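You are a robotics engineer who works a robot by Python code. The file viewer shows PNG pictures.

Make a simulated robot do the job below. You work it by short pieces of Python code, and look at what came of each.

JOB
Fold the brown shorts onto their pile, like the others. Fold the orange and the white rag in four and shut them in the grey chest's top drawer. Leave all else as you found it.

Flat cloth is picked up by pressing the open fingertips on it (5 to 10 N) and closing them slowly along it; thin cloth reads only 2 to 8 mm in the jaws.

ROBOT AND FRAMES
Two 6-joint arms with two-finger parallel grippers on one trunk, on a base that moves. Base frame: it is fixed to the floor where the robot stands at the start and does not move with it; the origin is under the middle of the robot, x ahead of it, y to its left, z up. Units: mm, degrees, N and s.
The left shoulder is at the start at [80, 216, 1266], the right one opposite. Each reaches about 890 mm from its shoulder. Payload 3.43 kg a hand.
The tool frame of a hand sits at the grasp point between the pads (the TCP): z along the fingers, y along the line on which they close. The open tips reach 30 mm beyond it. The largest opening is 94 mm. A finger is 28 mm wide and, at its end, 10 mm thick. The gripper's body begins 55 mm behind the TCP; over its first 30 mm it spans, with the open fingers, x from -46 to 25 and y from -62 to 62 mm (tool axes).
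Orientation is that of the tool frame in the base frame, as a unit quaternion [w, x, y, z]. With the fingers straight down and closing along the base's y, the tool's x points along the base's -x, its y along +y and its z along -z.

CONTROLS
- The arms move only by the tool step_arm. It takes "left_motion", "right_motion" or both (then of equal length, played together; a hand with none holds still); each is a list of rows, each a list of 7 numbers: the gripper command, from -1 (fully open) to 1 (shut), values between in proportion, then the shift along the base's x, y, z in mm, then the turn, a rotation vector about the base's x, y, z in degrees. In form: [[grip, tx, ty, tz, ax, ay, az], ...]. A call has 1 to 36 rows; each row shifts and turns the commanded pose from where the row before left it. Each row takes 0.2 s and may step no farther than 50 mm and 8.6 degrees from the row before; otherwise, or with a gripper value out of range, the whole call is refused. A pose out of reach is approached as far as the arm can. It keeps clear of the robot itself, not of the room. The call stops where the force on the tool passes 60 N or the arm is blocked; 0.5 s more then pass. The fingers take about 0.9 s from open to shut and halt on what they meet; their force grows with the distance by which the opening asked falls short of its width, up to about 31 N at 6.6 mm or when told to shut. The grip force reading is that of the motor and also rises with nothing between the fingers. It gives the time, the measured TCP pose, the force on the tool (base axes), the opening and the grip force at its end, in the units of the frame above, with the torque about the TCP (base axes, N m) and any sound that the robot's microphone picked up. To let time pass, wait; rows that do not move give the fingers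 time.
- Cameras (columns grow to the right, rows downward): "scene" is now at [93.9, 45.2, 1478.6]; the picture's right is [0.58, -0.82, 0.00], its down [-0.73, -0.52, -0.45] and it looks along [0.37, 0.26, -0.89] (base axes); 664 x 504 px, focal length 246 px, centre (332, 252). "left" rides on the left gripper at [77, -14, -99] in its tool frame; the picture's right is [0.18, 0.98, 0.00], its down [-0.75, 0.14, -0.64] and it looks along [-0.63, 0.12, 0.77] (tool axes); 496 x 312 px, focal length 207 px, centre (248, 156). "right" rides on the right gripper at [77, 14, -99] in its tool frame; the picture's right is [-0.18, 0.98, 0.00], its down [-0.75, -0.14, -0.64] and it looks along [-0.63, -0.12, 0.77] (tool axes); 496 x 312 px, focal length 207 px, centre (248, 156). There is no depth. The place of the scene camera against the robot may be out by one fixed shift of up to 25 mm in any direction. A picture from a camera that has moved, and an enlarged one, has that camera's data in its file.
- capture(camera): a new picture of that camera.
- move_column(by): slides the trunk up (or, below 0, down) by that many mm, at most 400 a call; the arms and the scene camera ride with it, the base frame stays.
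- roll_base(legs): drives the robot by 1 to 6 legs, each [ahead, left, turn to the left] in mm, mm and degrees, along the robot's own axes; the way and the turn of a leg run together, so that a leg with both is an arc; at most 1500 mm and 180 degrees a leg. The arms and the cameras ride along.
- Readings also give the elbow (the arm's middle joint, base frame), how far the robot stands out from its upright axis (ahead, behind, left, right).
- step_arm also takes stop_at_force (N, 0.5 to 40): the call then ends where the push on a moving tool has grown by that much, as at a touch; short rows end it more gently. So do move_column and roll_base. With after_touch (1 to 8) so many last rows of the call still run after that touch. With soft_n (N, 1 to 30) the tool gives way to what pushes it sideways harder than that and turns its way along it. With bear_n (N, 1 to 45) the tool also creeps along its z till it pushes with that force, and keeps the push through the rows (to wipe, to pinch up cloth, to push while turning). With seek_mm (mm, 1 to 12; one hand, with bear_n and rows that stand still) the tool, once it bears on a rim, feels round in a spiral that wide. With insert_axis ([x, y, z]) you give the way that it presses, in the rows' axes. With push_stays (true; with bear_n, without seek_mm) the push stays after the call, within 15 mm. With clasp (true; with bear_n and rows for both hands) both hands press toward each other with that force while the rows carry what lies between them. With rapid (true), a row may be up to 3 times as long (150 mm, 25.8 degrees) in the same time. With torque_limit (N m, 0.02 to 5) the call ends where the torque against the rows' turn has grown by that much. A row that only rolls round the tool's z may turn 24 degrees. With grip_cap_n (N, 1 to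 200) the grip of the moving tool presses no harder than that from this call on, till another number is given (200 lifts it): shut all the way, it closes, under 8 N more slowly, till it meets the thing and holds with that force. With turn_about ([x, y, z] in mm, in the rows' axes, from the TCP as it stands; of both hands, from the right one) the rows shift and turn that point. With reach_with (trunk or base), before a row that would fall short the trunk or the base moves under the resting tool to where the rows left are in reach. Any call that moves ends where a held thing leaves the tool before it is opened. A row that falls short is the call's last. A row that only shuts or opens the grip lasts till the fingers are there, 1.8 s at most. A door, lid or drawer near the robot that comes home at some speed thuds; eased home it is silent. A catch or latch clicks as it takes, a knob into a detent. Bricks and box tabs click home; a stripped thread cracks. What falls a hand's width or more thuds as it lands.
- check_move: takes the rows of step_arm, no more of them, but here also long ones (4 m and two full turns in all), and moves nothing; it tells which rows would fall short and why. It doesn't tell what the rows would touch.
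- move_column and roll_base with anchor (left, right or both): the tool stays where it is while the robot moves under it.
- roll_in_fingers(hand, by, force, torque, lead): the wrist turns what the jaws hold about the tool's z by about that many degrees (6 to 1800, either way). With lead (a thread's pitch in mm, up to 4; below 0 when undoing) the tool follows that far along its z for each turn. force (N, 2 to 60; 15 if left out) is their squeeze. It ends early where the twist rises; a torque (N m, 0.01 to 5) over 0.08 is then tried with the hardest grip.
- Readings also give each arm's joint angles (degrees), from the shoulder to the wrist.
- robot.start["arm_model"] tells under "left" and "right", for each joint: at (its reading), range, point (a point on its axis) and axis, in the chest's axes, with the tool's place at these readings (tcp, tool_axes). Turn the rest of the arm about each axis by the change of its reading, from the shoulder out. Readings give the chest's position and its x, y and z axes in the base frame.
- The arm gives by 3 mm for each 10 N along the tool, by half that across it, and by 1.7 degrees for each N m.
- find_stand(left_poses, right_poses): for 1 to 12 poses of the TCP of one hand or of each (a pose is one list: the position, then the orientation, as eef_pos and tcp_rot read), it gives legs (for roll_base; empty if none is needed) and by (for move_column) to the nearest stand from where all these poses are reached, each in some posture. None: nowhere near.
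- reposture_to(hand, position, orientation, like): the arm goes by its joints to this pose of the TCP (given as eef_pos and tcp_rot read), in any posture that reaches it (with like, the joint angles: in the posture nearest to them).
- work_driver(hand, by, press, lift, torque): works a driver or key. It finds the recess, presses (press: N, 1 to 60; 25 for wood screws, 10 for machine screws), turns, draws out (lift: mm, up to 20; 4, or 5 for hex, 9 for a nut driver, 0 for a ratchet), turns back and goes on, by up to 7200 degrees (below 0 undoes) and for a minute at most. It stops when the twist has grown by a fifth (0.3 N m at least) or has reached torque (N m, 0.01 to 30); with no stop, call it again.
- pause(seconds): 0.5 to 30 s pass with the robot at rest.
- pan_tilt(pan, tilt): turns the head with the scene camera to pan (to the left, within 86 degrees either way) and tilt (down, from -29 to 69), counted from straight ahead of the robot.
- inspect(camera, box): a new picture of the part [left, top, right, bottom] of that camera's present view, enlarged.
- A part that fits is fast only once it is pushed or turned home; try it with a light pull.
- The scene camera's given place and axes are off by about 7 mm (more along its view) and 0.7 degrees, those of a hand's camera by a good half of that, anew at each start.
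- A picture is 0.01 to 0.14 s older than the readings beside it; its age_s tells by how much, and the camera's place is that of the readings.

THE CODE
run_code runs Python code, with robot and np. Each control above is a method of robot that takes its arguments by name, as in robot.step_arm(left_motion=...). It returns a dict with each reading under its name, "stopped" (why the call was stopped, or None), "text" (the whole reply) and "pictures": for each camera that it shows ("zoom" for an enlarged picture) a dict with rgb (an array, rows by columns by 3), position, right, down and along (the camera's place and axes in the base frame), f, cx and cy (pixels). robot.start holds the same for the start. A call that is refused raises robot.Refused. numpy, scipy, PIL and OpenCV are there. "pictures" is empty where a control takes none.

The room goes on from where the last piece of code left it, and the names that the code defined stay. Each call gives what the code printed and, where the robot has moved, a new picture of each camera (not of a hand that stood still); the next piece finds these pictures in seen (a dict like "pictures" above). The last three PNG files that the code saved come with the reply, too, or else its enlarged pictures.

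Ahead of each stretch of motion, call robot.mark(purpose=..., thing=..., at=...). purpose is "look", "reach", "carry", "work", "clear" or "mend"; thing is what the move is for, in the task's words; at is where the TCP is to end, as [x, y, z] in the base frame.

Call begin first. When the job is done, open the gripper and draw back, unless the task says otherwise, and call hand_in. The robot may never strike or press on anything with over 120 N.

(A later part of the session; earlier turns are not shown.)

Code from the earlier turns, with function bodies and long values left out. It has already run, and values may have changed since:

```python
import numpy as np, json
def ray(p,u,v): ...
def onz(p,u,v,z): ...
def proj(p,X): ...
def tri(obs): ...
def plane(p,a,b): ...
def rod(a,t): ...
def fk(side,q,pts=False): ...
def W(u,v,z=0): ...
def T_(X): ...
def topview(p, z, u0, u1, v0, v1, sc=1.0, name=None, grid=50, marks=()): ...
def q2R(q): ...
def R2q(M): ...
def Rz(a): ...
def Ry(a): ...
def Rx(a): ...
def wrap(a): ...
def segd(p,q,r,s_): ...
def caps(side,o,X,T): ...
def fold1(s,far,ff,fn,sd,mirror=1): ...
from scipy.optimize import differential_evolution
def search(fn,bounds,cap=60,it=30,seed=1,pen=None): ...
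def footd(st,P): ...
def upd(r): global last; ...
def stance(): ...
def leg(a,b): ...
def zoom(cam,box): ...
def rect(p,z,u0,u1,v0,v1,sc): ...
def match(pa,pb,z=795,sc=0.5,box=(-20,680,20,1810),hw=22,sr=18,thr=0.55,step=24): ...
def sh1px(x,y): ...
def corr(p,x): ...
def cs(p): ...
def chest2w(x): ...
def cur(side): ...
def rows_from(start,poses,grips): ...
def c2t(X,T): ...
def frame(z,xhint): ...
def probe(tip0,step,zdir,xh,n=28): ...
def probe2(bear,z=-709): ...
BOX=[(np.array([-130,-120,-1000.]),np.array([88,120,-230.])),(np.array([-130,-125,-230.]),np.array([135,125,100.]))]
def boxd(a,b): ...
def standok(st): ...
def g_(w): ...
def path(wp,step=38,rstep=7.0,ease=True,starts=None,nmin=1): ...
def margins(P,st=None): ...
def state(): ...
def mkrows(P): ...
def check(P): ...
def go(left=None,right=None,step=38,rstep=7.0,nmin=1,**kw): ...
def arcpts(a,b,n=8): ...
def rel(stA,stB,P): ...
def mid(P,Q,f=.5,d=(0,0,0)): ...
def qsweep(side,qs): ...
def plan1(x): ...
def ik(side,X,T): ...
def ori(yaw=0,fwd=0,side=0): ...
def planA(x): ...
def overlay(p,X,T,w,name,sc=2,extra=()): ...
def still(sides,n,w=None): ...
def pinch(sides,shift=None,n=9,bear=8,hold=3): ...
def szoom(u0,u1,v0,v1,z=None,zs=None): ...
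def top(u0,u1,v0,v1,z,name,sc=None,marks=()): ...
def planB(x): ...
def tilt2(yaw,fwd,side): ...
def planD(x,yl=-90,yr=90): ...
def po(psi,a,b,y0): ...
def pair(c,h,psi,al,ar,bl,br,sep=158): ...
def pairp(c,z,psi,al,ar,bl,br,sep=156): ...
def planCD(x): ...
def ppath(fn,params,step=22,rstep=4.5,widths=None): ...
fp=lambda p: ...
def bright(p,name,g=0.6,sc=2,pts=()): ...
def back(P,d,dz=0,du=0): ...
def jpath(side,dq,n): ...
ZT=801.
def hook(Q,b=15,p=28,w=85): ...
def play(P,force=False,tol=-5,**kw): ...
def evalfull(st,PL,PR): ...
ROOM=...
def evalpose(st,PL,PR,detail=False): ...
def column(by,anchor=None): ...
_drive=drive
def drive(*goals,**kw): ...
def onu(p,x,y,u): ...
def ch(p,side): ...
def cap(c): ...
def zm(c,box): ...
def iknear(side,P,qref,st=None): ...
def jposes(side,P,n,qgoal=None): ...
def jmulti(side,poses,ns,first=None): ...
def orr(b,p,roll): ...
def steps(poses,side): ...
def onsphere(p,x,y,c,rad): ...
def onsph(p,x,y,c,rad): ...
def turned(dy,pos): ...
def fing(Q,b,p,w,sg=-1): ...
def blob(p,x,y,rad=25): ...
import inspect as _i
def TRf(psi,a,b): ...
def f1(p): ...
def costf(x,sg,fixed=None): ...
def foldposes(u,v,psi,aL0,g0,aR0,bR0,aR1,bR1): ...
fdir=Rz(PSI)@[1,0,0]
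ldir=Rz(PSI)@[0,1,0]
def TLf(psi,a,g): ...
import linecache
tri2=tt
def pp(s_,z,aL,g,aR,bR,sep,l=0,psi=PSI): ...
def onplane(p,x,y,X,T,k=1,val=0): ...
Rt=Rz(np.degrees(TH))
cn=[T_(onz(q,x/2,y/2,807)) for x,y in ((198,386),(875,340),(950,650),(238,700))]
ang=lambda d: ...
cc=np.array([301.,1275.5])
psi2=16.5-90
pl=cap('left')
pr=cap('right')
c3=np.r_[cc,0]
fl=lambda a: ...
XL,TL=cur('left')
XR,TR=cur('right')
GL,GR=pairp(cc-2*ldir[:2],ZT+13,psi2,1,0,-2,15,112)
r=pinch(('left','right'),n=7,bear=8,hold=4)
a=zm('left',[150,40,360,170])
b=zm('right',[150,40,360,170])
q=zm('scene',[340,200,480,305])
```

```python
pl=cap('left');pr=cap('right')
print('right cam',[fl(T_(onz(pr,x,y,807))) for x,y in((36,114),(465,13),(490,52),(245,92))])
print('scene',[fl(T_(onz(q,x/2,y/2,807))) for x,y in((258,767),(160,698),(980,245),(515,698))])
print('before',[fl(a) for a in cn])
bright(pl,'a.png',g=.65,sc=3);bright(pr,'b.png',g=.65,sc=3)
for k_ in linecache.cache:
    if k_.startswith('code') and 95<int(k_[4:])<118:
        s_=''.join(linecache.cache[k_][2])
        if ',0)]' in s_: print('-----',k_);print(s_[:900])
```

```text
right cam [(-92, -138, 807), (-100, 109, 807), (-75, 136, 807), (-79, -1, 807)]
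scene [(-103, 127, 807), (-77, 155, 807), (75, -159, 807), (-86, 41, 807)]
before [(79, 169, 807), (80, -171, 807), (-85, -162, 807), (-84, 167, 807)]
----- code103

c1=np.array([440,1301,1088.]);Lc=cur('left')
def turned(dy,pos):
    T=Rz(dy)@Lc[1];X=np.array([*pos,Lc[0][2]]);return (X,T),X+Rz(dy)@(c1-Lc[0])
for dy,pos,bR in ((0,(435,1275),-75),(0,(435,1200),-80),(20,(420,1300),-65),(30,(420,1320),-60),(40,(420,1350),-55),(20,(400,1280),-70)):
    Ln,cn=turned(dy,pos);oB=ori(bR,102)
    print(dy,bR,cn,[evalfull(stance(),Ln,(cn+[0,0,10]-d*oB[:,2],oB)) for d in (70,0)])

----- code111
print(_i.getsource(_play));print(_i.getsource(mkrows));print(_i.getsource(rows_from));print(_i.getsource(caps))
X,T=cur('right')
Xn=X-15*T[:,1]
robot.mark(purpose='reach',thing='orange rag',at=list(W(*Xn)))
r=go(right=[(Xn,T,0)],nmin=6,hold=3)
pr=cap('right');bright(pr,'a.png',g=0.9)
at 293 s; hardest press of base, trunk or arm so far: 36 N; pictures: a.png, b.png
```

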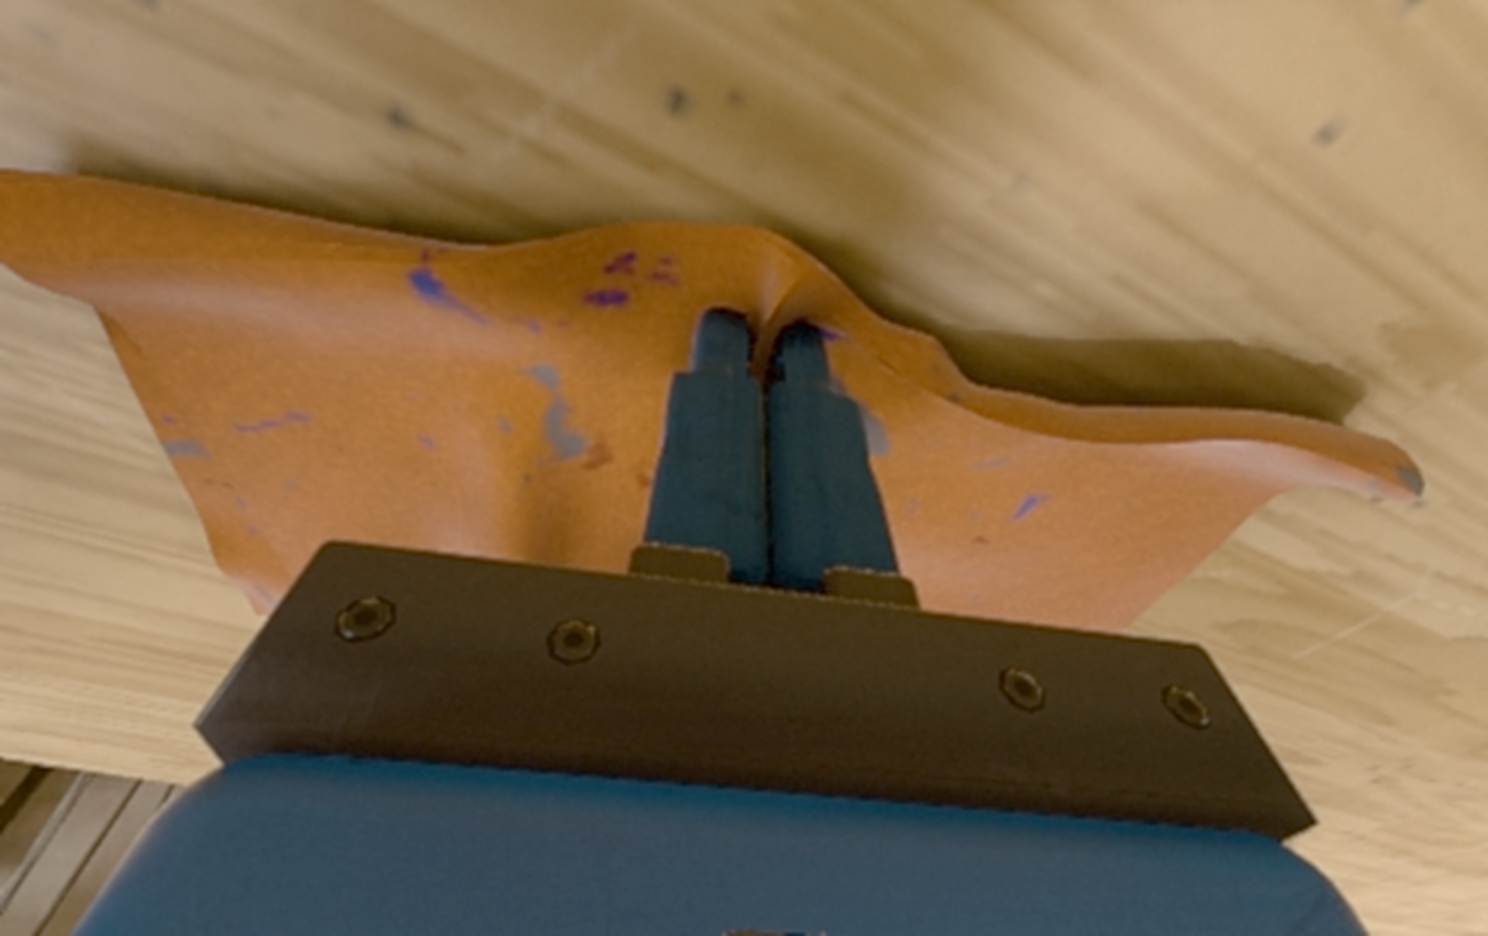

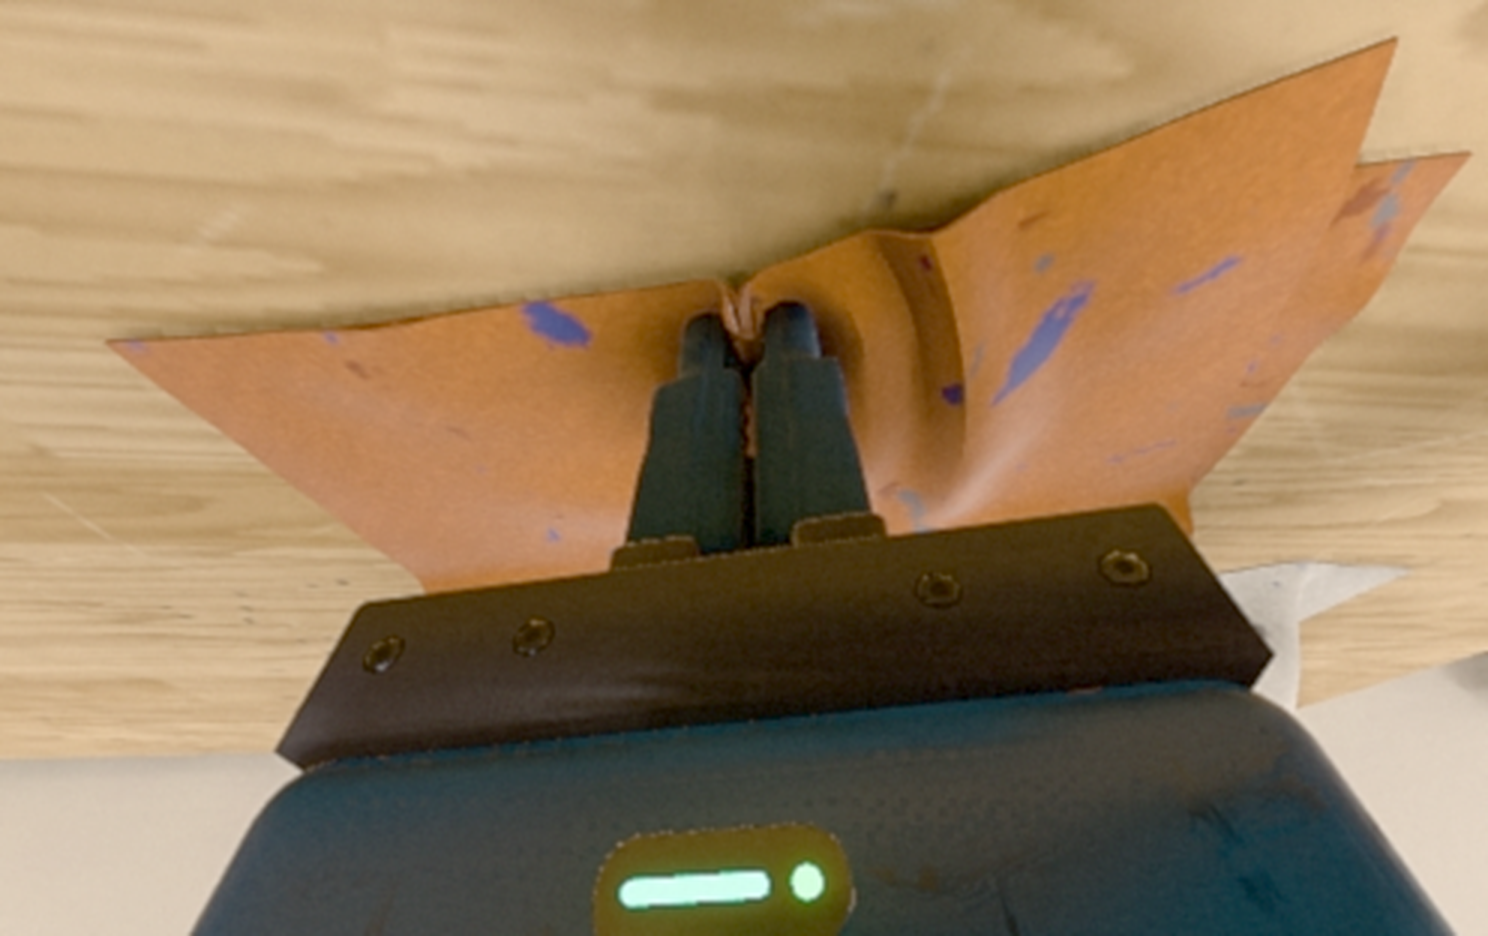

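```python
XR,TR=cur('right')
robot.mark(purpose='work',thing='orange rag',at=list(W(*(XR+[0,0,200]))))
r=column(200);state()
q=zm('scene',[330,200,470,305]);bright(q,'c.png',g=0.9,sc=2)
```

```text
column None [-235.6 1400.5   -0.2 1474.1]
left X [ 356.  1290.1 1026.5] z [-0.03, -0.03, -1.0] y [0.29, -0.96, 0.03] F [2.3, -1.2, -1.6] w 2.2 gf 31.2 q [ -32.   46.    0.   47.    2.  -94. -132.]
right X [ 242.6 1255.9 1030.9] z [0.24, 0.07, -0.97] y [-0.29, 0.96, -0.0] F [1.0, -1.1, 1.6] w 6.4 gf 4.5 q [ -10.    3.    0.  115.    2. -103.   -7.]
at 296 s; hardest press of base, trunk or arm so far: 36 N; pictures: scene, right, left, c.png
```

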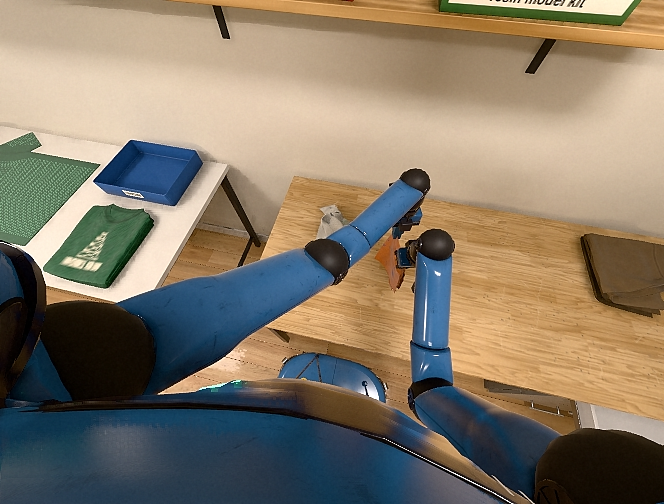

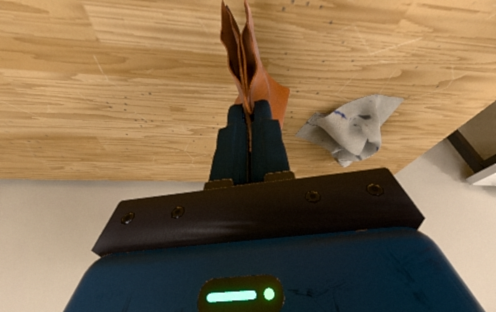

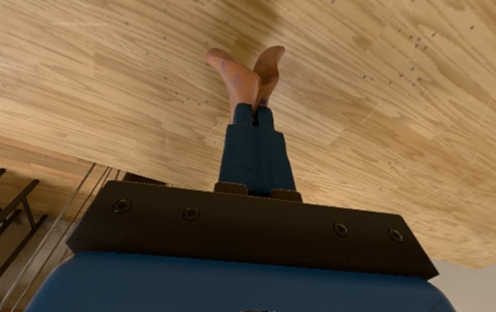

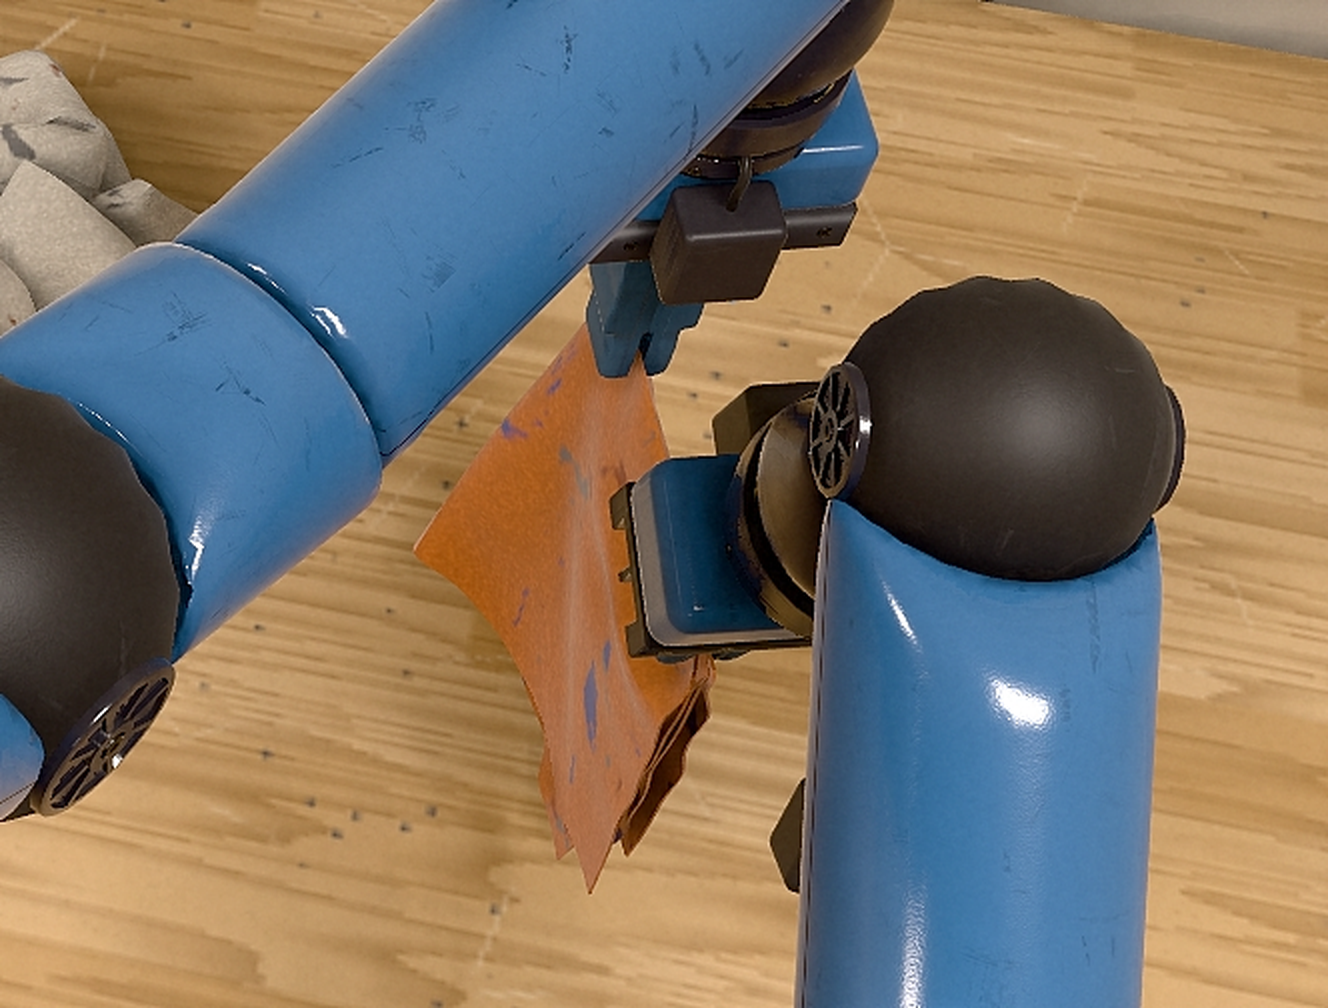

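```python
a=zm('left',[170,20,330,140]);b=zm('right',[170,0,330,160]);bright(a,'a.png',g=.65,sc=2);bright(b,'b.png',g=.65,sc=2)
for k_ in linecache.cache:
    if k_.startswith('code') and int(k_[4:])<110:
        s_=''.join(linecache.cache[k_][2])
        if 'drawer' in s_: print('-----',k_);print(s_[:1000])
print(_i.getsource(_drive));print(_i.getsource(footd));print(BOX)
```

```text
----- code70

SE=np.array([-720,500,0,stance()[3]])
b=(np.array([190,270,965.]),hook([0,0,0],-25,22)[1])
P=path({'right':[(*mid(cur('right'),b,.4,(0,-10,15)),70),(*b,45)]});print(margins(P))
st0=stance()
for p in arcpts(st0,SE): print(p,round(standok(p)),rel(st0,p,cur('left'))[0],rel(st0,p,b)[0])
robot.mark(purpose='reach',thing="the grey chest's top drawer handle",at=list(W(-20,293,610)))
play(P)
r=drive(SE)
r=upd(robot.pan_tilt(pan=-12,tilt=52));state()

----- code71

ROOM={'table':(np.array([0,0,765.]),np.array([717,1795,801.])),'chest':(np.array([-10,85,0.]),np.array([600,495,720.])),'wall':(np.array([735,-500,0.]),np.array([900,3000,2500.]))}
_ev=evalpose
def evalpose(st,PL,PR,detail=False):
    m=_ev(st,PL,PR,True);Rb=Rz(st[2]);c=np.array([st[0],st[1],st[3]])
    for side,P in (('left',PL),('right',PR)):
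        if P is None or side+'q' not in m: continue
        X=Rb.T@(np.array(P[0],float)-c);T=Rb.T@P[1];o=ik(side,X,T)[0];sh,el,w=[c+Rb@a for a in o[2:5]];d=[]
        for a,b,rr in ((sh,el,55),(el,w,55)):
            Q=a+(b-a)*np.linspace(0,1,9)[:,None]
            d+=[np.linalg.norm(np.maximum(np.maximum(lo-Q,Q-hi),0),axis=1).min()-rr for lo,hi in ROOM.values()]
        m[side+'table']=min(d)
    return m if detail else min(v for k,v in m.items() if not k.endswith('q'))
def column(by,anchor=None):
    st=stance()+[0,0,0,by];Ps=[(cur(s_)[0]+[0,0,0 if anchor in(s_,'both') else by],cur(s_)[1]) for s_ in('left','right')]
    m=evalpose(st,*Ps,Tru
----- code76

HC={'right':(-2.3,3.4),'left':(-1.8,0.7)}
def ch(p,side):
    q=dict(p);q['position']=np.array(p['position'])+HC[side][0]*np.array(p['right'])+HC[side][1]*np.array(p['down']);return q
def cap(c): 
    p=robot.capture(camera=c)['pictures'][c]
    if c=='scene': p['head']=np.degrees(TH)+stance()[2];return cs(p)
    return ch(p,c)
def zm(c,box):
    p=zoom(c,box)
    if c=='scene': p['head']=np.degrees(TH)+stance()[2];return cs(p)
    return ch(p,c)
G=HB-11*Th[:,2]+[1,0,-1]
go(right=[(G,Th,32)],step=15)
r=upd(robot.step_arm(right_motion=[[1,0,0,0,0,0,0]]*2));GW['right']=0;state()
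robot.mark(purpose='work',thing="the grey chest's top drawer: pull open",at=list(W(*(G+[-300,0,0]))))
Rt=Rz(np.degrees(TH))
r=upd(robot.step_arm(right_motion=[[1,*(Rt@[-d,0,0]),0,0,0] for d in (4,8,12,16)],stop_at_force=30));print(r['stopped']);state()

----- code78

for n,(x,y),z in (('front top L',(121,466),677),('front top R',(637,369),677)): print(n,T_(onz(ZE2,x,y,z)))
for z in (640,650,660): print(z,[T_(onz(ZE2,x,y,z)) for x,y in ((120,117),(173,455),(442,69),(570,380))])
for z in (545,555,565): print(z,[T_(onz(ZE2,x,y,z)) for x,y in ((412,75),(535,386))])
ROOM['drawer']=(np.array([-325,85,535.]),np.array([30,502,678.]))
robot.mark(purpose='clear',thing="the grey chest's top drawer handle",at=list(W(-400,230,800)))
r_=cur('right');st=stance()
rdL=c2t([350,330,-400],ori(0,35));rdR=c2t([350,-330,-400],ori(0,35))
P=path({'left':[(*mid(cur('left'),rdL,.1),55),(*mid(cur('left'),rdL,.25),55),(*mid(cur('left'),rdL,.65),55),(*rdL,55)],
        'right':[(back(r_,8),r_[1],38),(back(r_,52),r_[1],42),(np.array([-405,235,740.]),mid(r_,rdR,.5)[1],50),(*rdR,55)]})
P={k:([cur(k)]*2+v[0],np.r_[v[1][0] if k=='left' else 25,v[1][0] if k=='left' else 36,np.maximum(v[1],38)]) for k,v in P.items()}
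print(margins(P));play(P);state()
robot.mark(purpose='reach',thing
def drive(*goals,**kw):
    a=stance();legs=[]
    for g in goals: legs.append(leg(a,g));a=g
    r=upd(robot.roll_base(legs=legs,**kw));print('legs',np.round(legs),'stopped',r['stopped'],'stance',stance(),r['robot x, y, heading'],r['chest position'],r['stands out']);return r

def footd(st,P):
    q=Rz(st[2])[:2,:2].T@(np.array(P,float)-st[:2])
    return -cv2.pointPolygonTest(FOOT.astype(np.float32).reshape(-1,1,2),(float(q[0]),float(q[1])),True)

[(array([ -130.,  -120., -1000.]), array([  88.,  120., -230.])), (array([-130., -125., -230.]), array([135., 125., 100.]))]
at 298 s; hardest press of base, trunk or arm so far: 36 N; pictures: a.png, b.png
```

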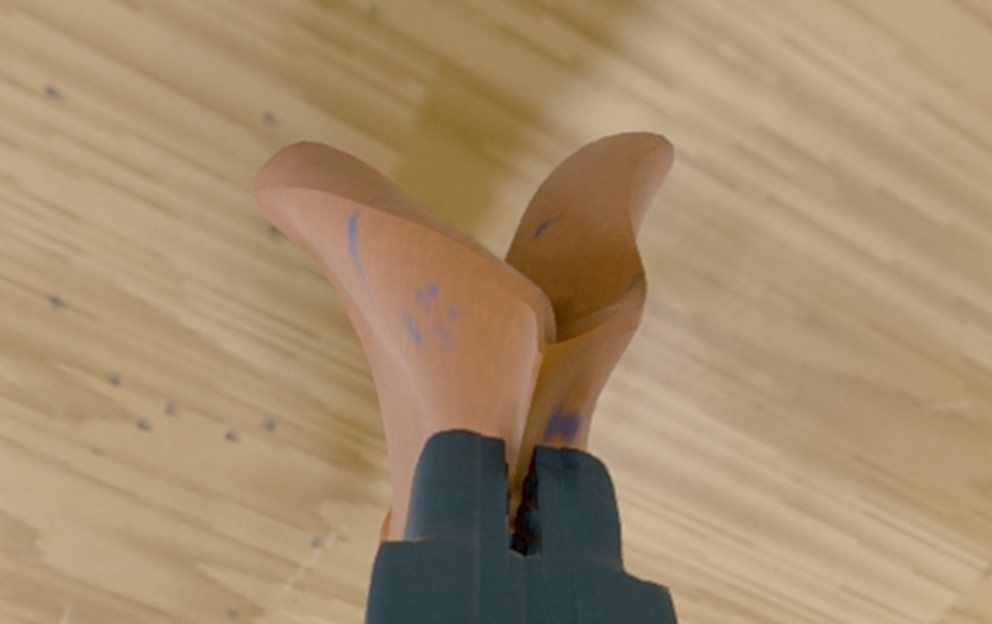

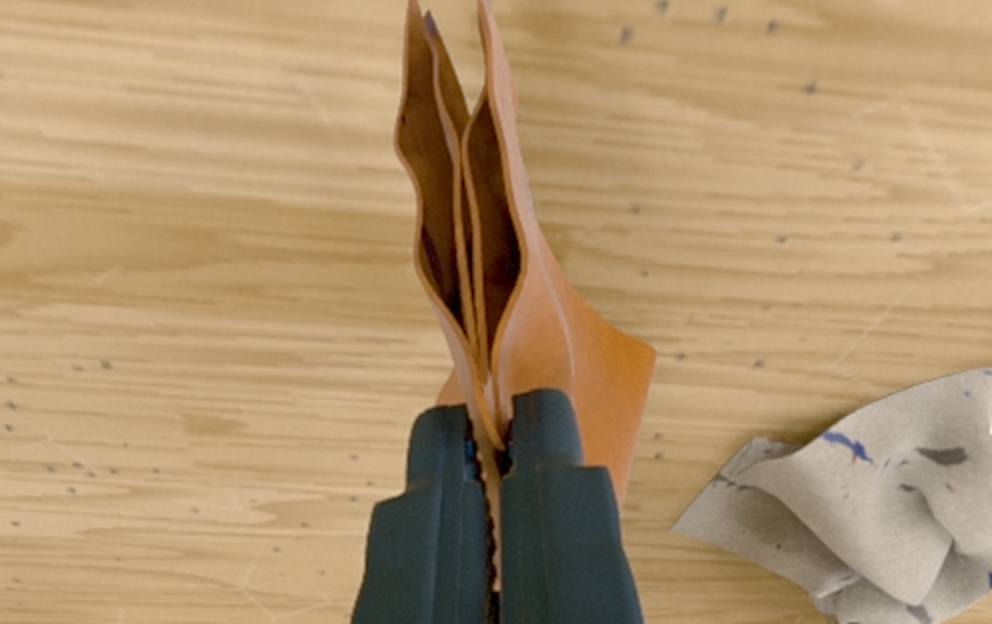

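```python
ROOM_full=dict(ROOM)
def drawposes(vc,a0,a1,bl,br):
    return [pairp([u,vc],z,0,a,a,bl,br,112) for u,z,a in ((-355,765,a0),(-280,715,a0*.6),(-175,620,a1),(-90,572,a1))]
def evd(s,PL,PR):
    m=evalpose(s,PL,PR,True);return min(v for k,v in m.items() if not k.endswith('q') and not k.endswith('table'))
def armroom(s,PL,PR):
    m=evalpose(s,PL,PR,True);return m.get('lefttable'),m.get('righttable')
def cost(x):
    s=np.array([x[0],x[1],0,x[2]])
    return -min(min(evd(s,*P) for P in drawposes(225,x[3],x[4],-12,5)),45)+.4*x[3]+.5*abs(x[4])+.01*abs(x[1]-330)
res=differential_evolution(cost,[(-800,-560),(200,400),(1000,1350),(0,25),(-8,3)],maxiter=25,popsize=8,seed=1,polish=False)
x=res.x;print(np.round(x));s=np.array([x[0],x[1],0,x[2]])
for P in drawposes(225,x[3],x[4],-12,5): print(evalfull(s,*P))
```

```text
[-613.  240. 1275.    0.    3.]
{'leftlim': np.float64(41.0), 'leftbody': np.float64(25.0), 'rightlim': np.float64(26.0), 'rightbody': np.float64(26.0), 'arms': np.float64(42.0), 'leftq': array([ -36.,  -21.,    0.,  130.,   10., -101.,  -52.]), 'rightq': array([ -35.,  -21.,    0.,  130.,    4., -106.,  -54.])}
{'leftlim': np.float64(57.0), 'leftbody': np.float64(34.0), 'rightlim': np.float64(45.0), 'rightbody': np.float64(34.0), 'arms': np.float64(42.0), 'leftq': array([-27., -11.,   0., 113.,  11., -96., -62.]), 'rightq': array([ -26.,  -12.,    0.,  114.,    5., -100.,  -63.])}
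{'leftbody': np.float64(41.0), 'rightbody': np.float64(41.0), 'arms': np.float64(42.0), 'leftq': array([-20.,   3.,   0.,  81.,  11., -77., -72.]), 'rightq': array([-20.,   3.,   0.,  82.,   4., -80., -71.])}
{'leftlim': np.float64(27.0), 'lefttable': np.float64(46.0), 'rightlim': np.float64(31.0), 'righttable': np.float64(46.0), 'arms': np.float64(42.0), 'leftq': array([-16.,  22.,   0.,  45.,  12., -62., -79.]), 'rightq': array([-16.,  21.,   0.,  47.,   4., -65., -76.])}
at 298 s; hardest press of base, trunk or arm so far: 36 N; pictures: none, as the robot has not moved
```

```python
print(T_([0,0,0]))
XL,TL=cur('left');XR,TR=cur('right');a_=XL+25*TL[:,2];b_=XR+25*TR[:,2];c_=(a_+b_)/2
ps0=ang(a_-b_)-90;sep0=np.linalg.norm((a_-b_)[:2]);print(c_,ps0,sep0,a_[2]-b_[2])
st=stance();SD=np.array([-630,240,0,1255.])
zc=st[3]-SD[3]+765
p0=[c_[0],c_[1],c_[2],ps0,1,0,-2,15,sep0];p1=[st[0]+400,st[1]-70,c_[2]+2,-35,5,5,-7,10,sep0];p2=[st[0]+278,st[1]-15,zc+15,0,10,10,-12,5,sep0]
P=ppath(fp,[p0,p1,p2],step=20,rstep=4.5);print(len(P['left'][0]),margins(P),p2)
robot.mark(purpose='carry',thing='orange rag',at=list(W(-355,225,790)))
r=play(P);state()
```

```text
[-433.5   29.     0. ]
[ 302.  1273.4 1004.1] -73.5239348518852 111.13173498615228 -5.18854825340145
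19 [(36, 'rightlim'), (33, 'rightlim'), (31, 'rightlim'), (28, 'rightlim'), (23, 'leftlim'), (18, 'leftlim'), (15, 'leftlim'), (12, 'leftlim'), (10, 'leftlim'), (10, 'leftlim'), (10, 'leftlim'), (11, 'leftlim'), (14, 'leftlim'), (18, 'leftlim'), (23, 'leftlim'), (28, 'rightlim'), (24, 'rightbody'), (19, 'rightbody'), (16, 'rightbody')] [np.float64(42.43293210338484), np.float64(1385.5000045153292), np.float64(999.0999999999999), 0, 10, 10, -12, 5, np.float64(111.13173498615228)]
{"left joints allow a turn about the tool's z of": [120.0, -220.0], "right joints allow a turn about the tool's z of": [220.0, -120.0], 'hardest press of base, trunk or arm so far': '36 N', 'stops so far': 1}
left X [  38.2 1446.2 1024. ] z [0.17, -0.21, -0.96] y [0.99, -0.01, 0.17] F [1.1, -2.0, -1.4] w 2.2 gf 31.1 q [ -38.  -22.    0.  136.    3. -100.  -52.]
right X [  37.8 1328.5 1024.2] z [0.18, 0.09, -0.98] y [-0.98, 0.01, -0.18] F [-1.5, 1.1, 1.3] w 6.1 gf 4.1 q [ -39.  -22.    0.  137.   -2. -104.  -53.]
at 302 s; hardest press of base, trunk or arm so far: 36 N; pictures: scene, right, left
```

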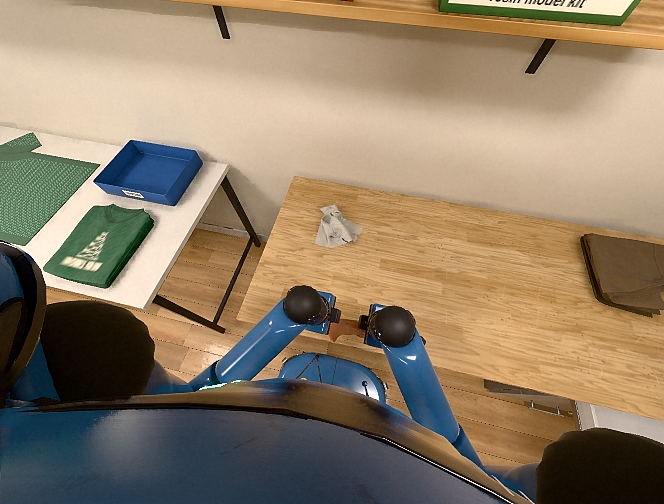

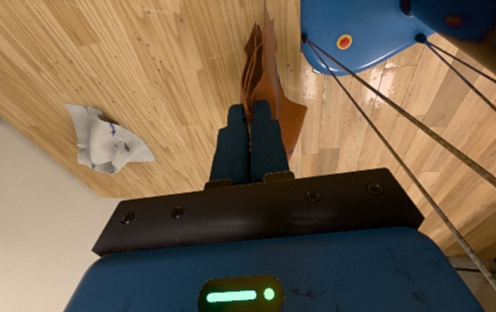

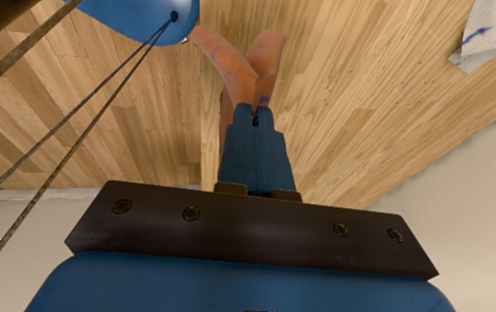

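```python
robot.mark(purpose='carry',thing='orange rag',at=list(W(-352,225,1024)))
r=drive((-600,880,0),(-632,240,0))
r=upd(robot.pan_tilt(pan=0,tilt=66));state()
```

```text
legs [[-363. -521.    0.]
 [ -32. -640.    0.]] stopped None stance [-634.6  251.7    0.1 1474.2] [-229.9, 202.9, 7.1] [-226.4, 196.9, 1474.2] [310.0, 400.0, 350.0, 360.0]
left X [-360.7  300.9 1023.9] z [0.17, -0.2, -0.96] y [0.99, -0.0, 0.17] F [1.4, -1.5, -0.6] w 2.2 gf 30.9 q [ -38.  -22.    0.  136.    3. -100.  -52.]
right X [-360.5  182.9 1023.9] z [0.18, 0.09, -0.98] y [-0.98, 0.0, -0.18] F [-1.5, 0.7, 0.5] w 6.1 gf 3.7 q [ -38.  -22.    0.  137.   -2. -104.  -53.]
at 312 s; hardest press of base, trunk or arm so far: 36 N; pictures: scene, right, left
```

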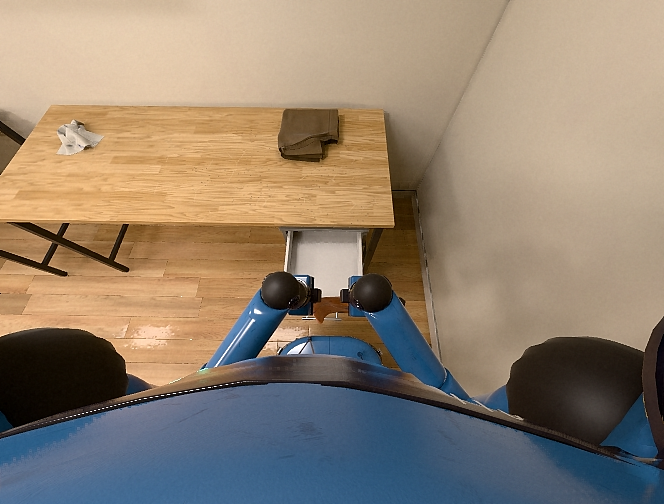

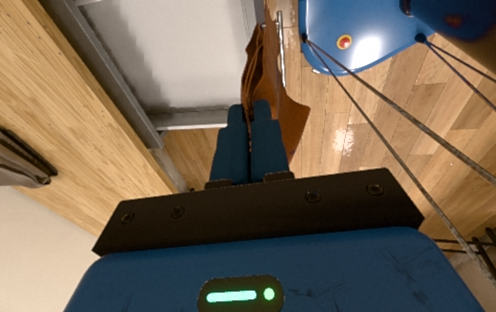

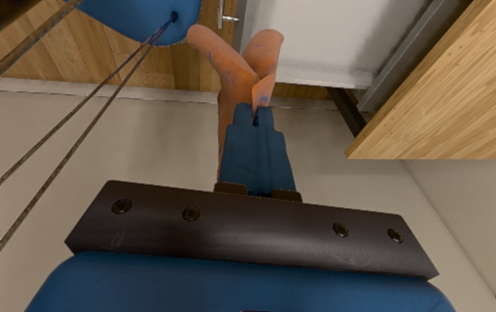

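```python
D1=zm('scene',[262,215,392,325]);Lh=cap('left');Rh=cap('right')
print('wall',T_(onz(cap('scene'),430,290,0)))
SP=zm('scene',[260,95,360,170]);bright(SP,'c.png',g=.7,sc=1)
robot.mark(purpose='carry',thing='orange rag',at=list(W(-360,183,808)))
r=column(-216);state()
D2=zm('scene',[245,170,415,320]);Lh2=cap('left');Rh2=cap('right')
bright(D1,'a.png',g=1,sc=2);bright(D2,'b.png',g=1,sc=2)
```

```text
wall [ -53.6 -436.7    0. ]
column None [-634.7  254.     0.1 1258.4]
left X [-360.7  300.6  808.7] z [0.17, -0.2, -0.96] y [0.99, -0.0, 0.17] F [1.9, -0.5, 0.1] w 2.2 gf 31.1 q [ -38.  -22.    0.  136.    3. -100.  -52.]
right X [-360.2  183.2  808.7] z [0.18, 0.09, -0.98] y [-0.98, 0.0, -0.18] F [-0.6, 0.5, 0.6] w 6.1 gf 3.9 q [ -38.  -22.    0.  137.   -2. -104.  -53.]
at 315 s; hardest press of base, trunk or arm so far: 36 N; pictures: scene, right, left, c.png, a.png, b.png
```

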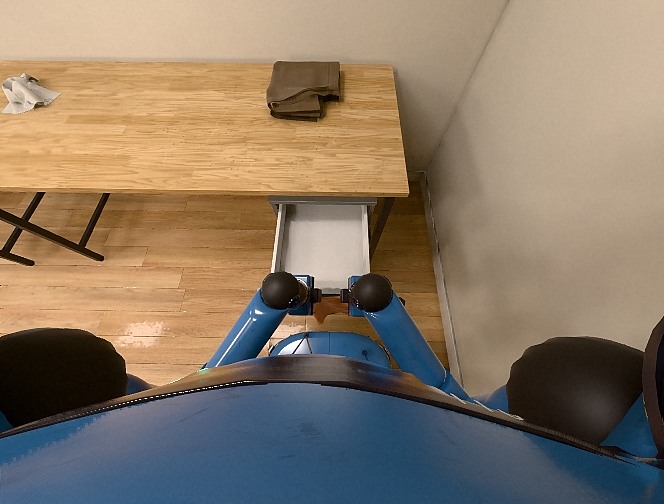

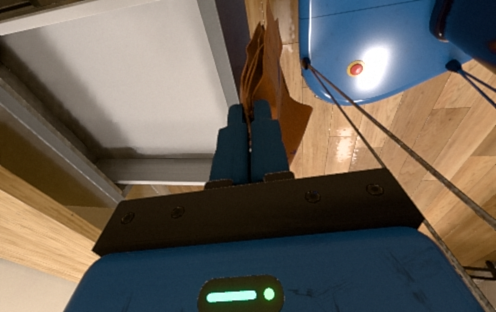

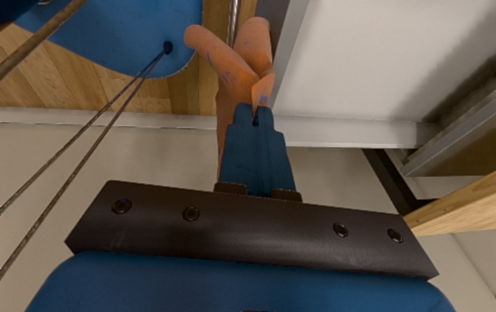

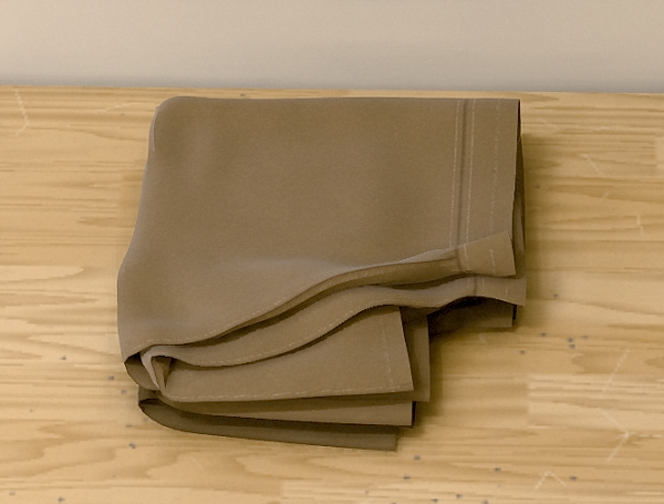

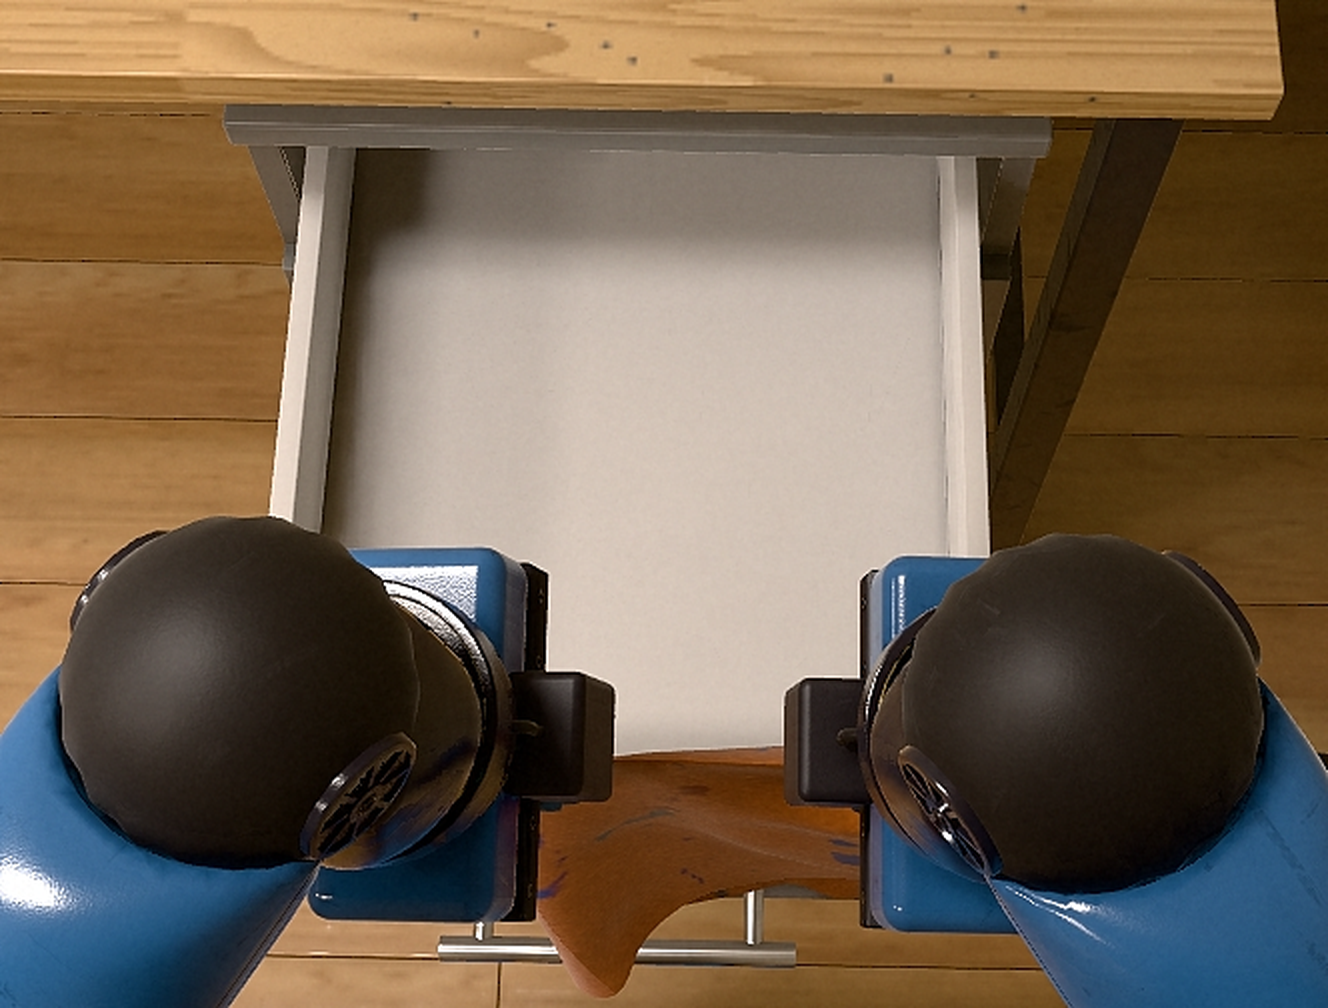

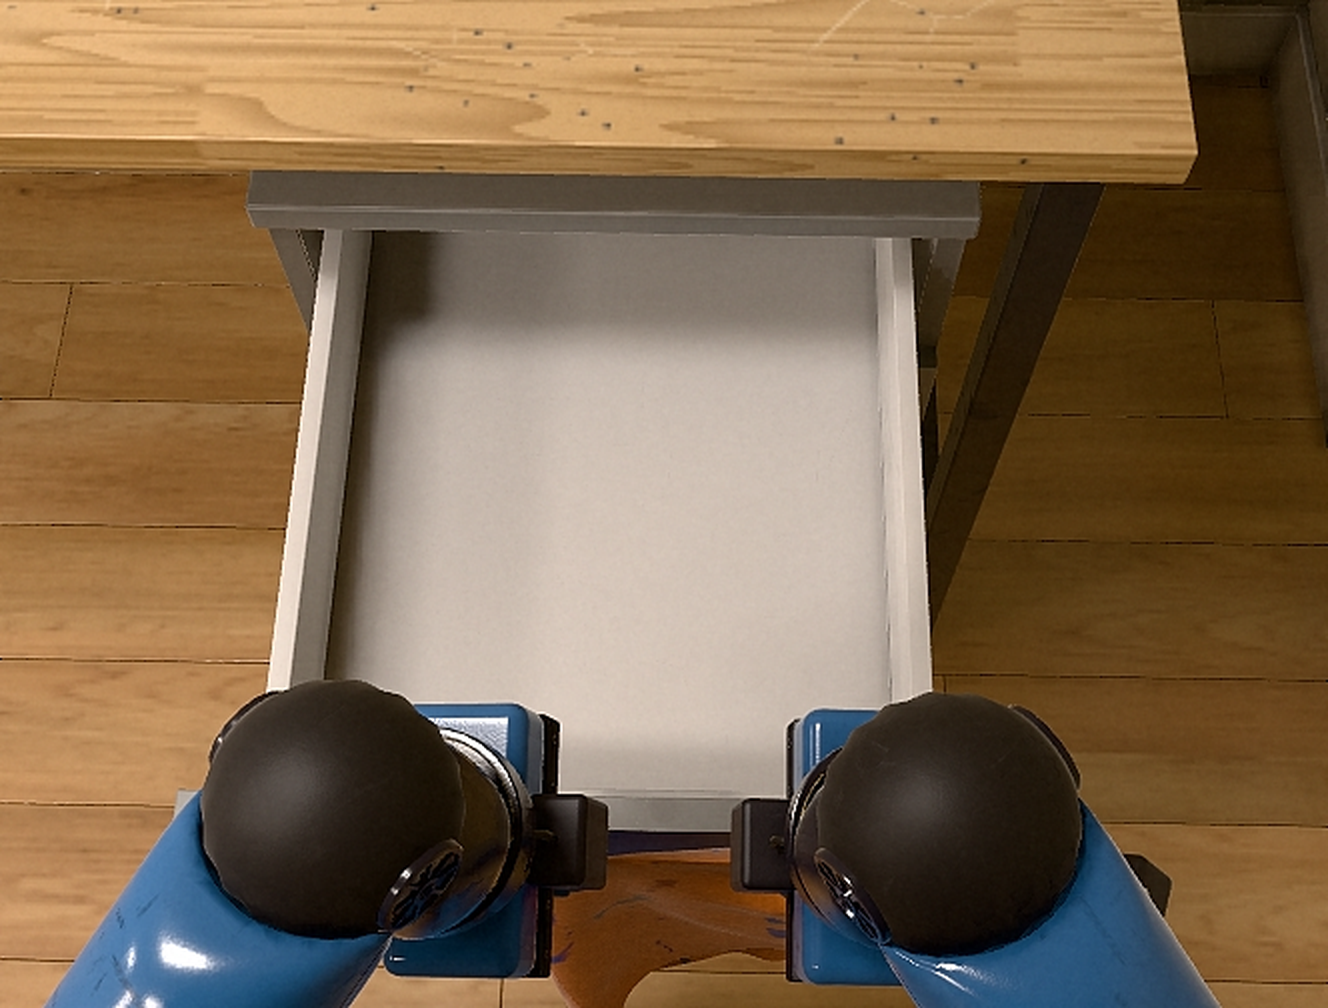

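```python
Lz=zm('left',[260,60,460,186]);Rz_=zm('right',[50,90,250,216]);bright(Lz,'a.png',g=.9,sc=2);bright(Rz_,'b.png',g=.9,sc=2)
```

```text
at 316 s; hardest press of base, trunk or arm so far: 36 N; pictures: a.png, b.png
```

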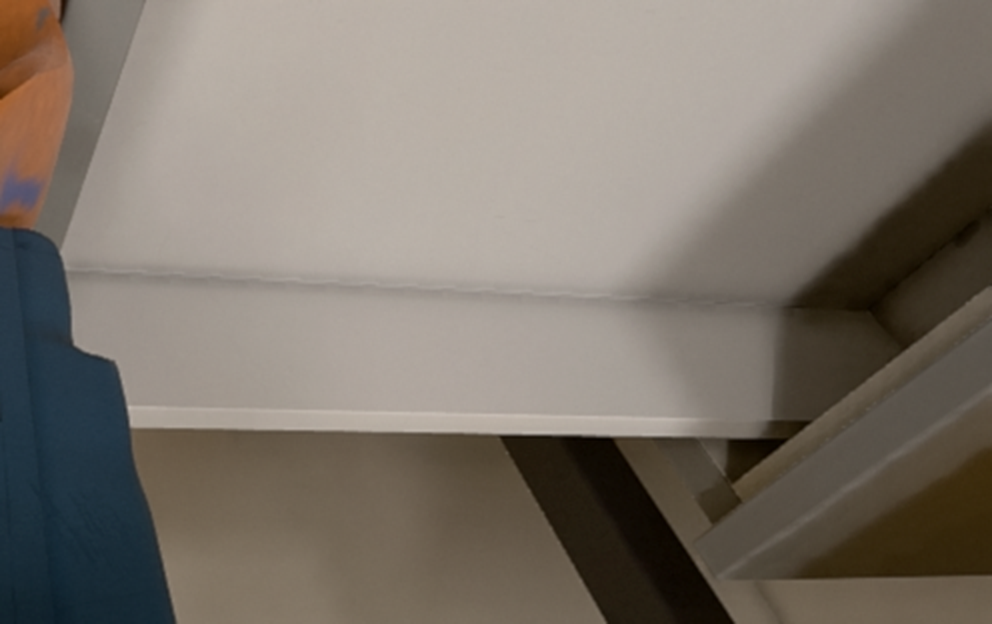

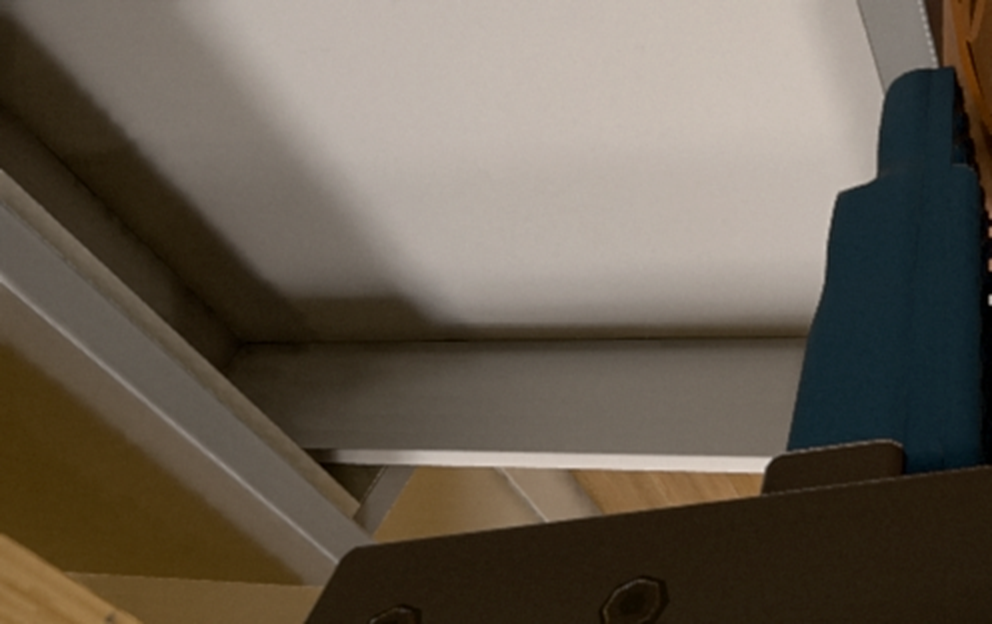

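```python
def plane(p,a,b,sc=2):
    o,d1=ray(p,a[0]/sc,a[1]/sc);_,d2=ray(p,b[0]/sc,b[1]/sc);n=Rt.T@np.cross(d1,d2);n/=np.linalg.norm(n);return n,n@T_(o)
def cross2(A,B,k,vals):
    o=[]
    for v_ in vals:
        e=np.zeros(3);e[k]=1;o.append(np.round(np.linalg.solve([A[0],B[0],e],[A[1],B[1],v_])).tolist())
    return o
print('R floor',cross2(plane(Lz,(70,268),(865,310)),plane(D2,(875,238),(890,700)),0,(-250,-100,0)))
print('R top in',cross2(plane(Lz,(130,406),(800,421)),plane(D2,(893,238),(910,700)),0,(-250,-100,0)))
print('R top out',cross2(plane(Lz,(132,428),(780,439)),plane(D2,(912,238),(933,690)),0,(-250,-100,0)))
print('L floor',cross2(plane(Rz_,(245,343),(800,337)),plane(D2,(372,232),(325,680)),0,(-250,-100,0)))
print('L top in',cross2(plane(Rz_,(330,449),(770,458)),plane(D2,(342,230),(292,685)),0,(-250,-100,0)))
print('L top out',cross2(plane(Rz_,(330,463),(765,473)),plane(D2,(324,230),(269,690)),0,(-250,-100,0)))
for z in (555,):
    print('back corners',T_(onz(Lz,868/2,310/2,z)),T_(onz(Rz_,243/2,343/2,z)))
print('front top',[np.round(T_(onz(D2,x/2,y/2,677))) for x,y in((680,790),(680,797),(680,831),(177,792))])
print('front hand cams',[np.round(T_(onz(Lz,x/2,y/2,677))) for x,y in((146,0),(62,245))],[np.round(T_(onz(Rz_,x/2,y/2,677))) for x,y in((857,0),(884,90),(922,0))])
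print('table edge',[np.round(T_(onz(D2,x/2,y/2,801))) for x,y in((100,138),(1196,152))],'chest top',[np.round(T_(onz(D2,x/2,y/2,704))) for x,y in((247,207),(980,220))])
```

```text
R floor [[-250.0, 130.0, 576.0], [-100.0, 130.0, 576.0], [0.0, 129.0, 576.0]]
R top in [[-250.0, 129.0, 650.0], [-100.0, 128.0, 650.0], [0.0, 128.0, 650.0]]
R top out [[-250.0, 117.0, 650.0], [-100.0, 117.0, 650.0], [0.0, 117.0, 651.0]]
L floor [[-250.0, 461.0, 555.0], [-100.0, 462.0, 554.0], [0.0, 463.0, 553.0]]
L top in [[-250.0, 460.0, 634.0], [-100.0, 462.0, 632.0], [0.0, 463.0, 631.0]]
L top out [[-250.0, 472.0, 634.0], [-100.0, 473.0, 633.0], [0.0, 474.0, 632.0]]
back corners [214.4 111.1 555. ] [201.8 459.5 555. ]
front top [array([-300.,  250.,  677.]), array([-303.,  250.,  677.]), array([-321.,  249.,  677.]), array([-305.,  501.,  677.])]
front hand cams [array([-298.,  293.,  677.]), array([-298.,  224.,  677.])] [array([-299.,  213.,  677.]), array([-299.,  239.,  677.]), array([-315.,  215.,  677.])]
table edge [array([ -1., 548., 801.]), array([  0.,  -5., 801.])] chest top [array([ 28., 500., 704.]), array([ 26.,  86., 704.])]
at 316 s; hardest press of base, trunk or arm so far: 36 N; pictures: none, as the robot has not moved
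```

```python
print([np.round(T_(onz(Rh2,x,y,z))) for x,y,z in((268,2,640),(261,25,640),(310,108,650))])
XL,TL=cur('left');XR,TR=cur('right');a_=XL+25*TL[:,2];b_=XR+25*TR[:,2];c_=(a_+b_)/2;print(c_)
VC=233
dp=lambda u,z,a,v=None:[u,VC if v is None else v,z,0,a,a,-12,5,sep0]
prm=[dp(c_[0],c_[2],10,c_[1]),dp(-295,748,7,236),dp(-232,700,4),dp(-178,636,1),dp(-135,606,0)]
P=ppath(fp,prm,step=16);print(len(P['left'][0]),margins(P));print(evalfull(stance(),*fp(dp(-100,577,0))))
robot.mark(purpose='carry',thing='orange rag',at=list(W(-100,175,602)))
r=play(P,hold=1);state()
D2=zm('scene',[245,170,415,320]);bright(D2,'b.png',g=1,sc=2)
```

```text
[array([-359.,  142.,  640.]), array([-349.,  161.,  640.]), array([-402.,  265.,  650.])]
[-356.1  240.4  784.4]
20 [(22, 'rightbody'), (26, 'leftbody'), (29, 'leftbody'), (30, 'leftbody'), (32, 'leftbody'), (33, 'leftbody'), (34, 'leftbody'), (36, 'leftbody'), (36, 'leftbody'), (36, 'leftbody'), (38, 'leftbody'), (38, 'leftbody'), (38, 'leftbody'), (39, 'leftbody'), (41, 'arms'), (41, 'arms'), (41, 'arms'), (41, 'arms'), (41, 'arms'), (41, 'arms')]
{'leftlim': np.float64(26.0), 'lefttable': np.float64(45.0), 'rightlim': np.float64(32.0), 'righttable': np.float64(45.0), 'arms': np.float64(41.0), 'leftq': array([-16.,  25.,   0.,  44.,  13., -67., -78.]), 'rightq': array([-15.,  24.,   0.,  48.,   5., -70., -77.])}
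{"left joints allow a turn about the tool's z of": [90.0, -240.0], "right joints allow a turn about the tool's z of": [240.0, -90.0], 'hardest press of base, trunk or arm so far': '36 N', 'stops so far': 1}
left X [-135.   293.9  629.5] z [0.0, -0.21, -0.98] y [1.0, -0.0, 0.0] F [0.8, -2.1, -0.5] w 2.2 gf 30.8 q [-18.  16.   0.  65.  12. -77. -75.]
right X [-135.4  175.   630.2] z [0.01, 0.09, -1.0] y [-1.0, -0.0, -0.01] F [-1.0, 0.9, 2.1] w 6.0 gf 3.5 q [-16.  14.   0.  68.   5. -80. -75.]
at 321 s; hardest press of base, trunk or arm so far: 36 N; pictures: scene, right, left, b.png
```

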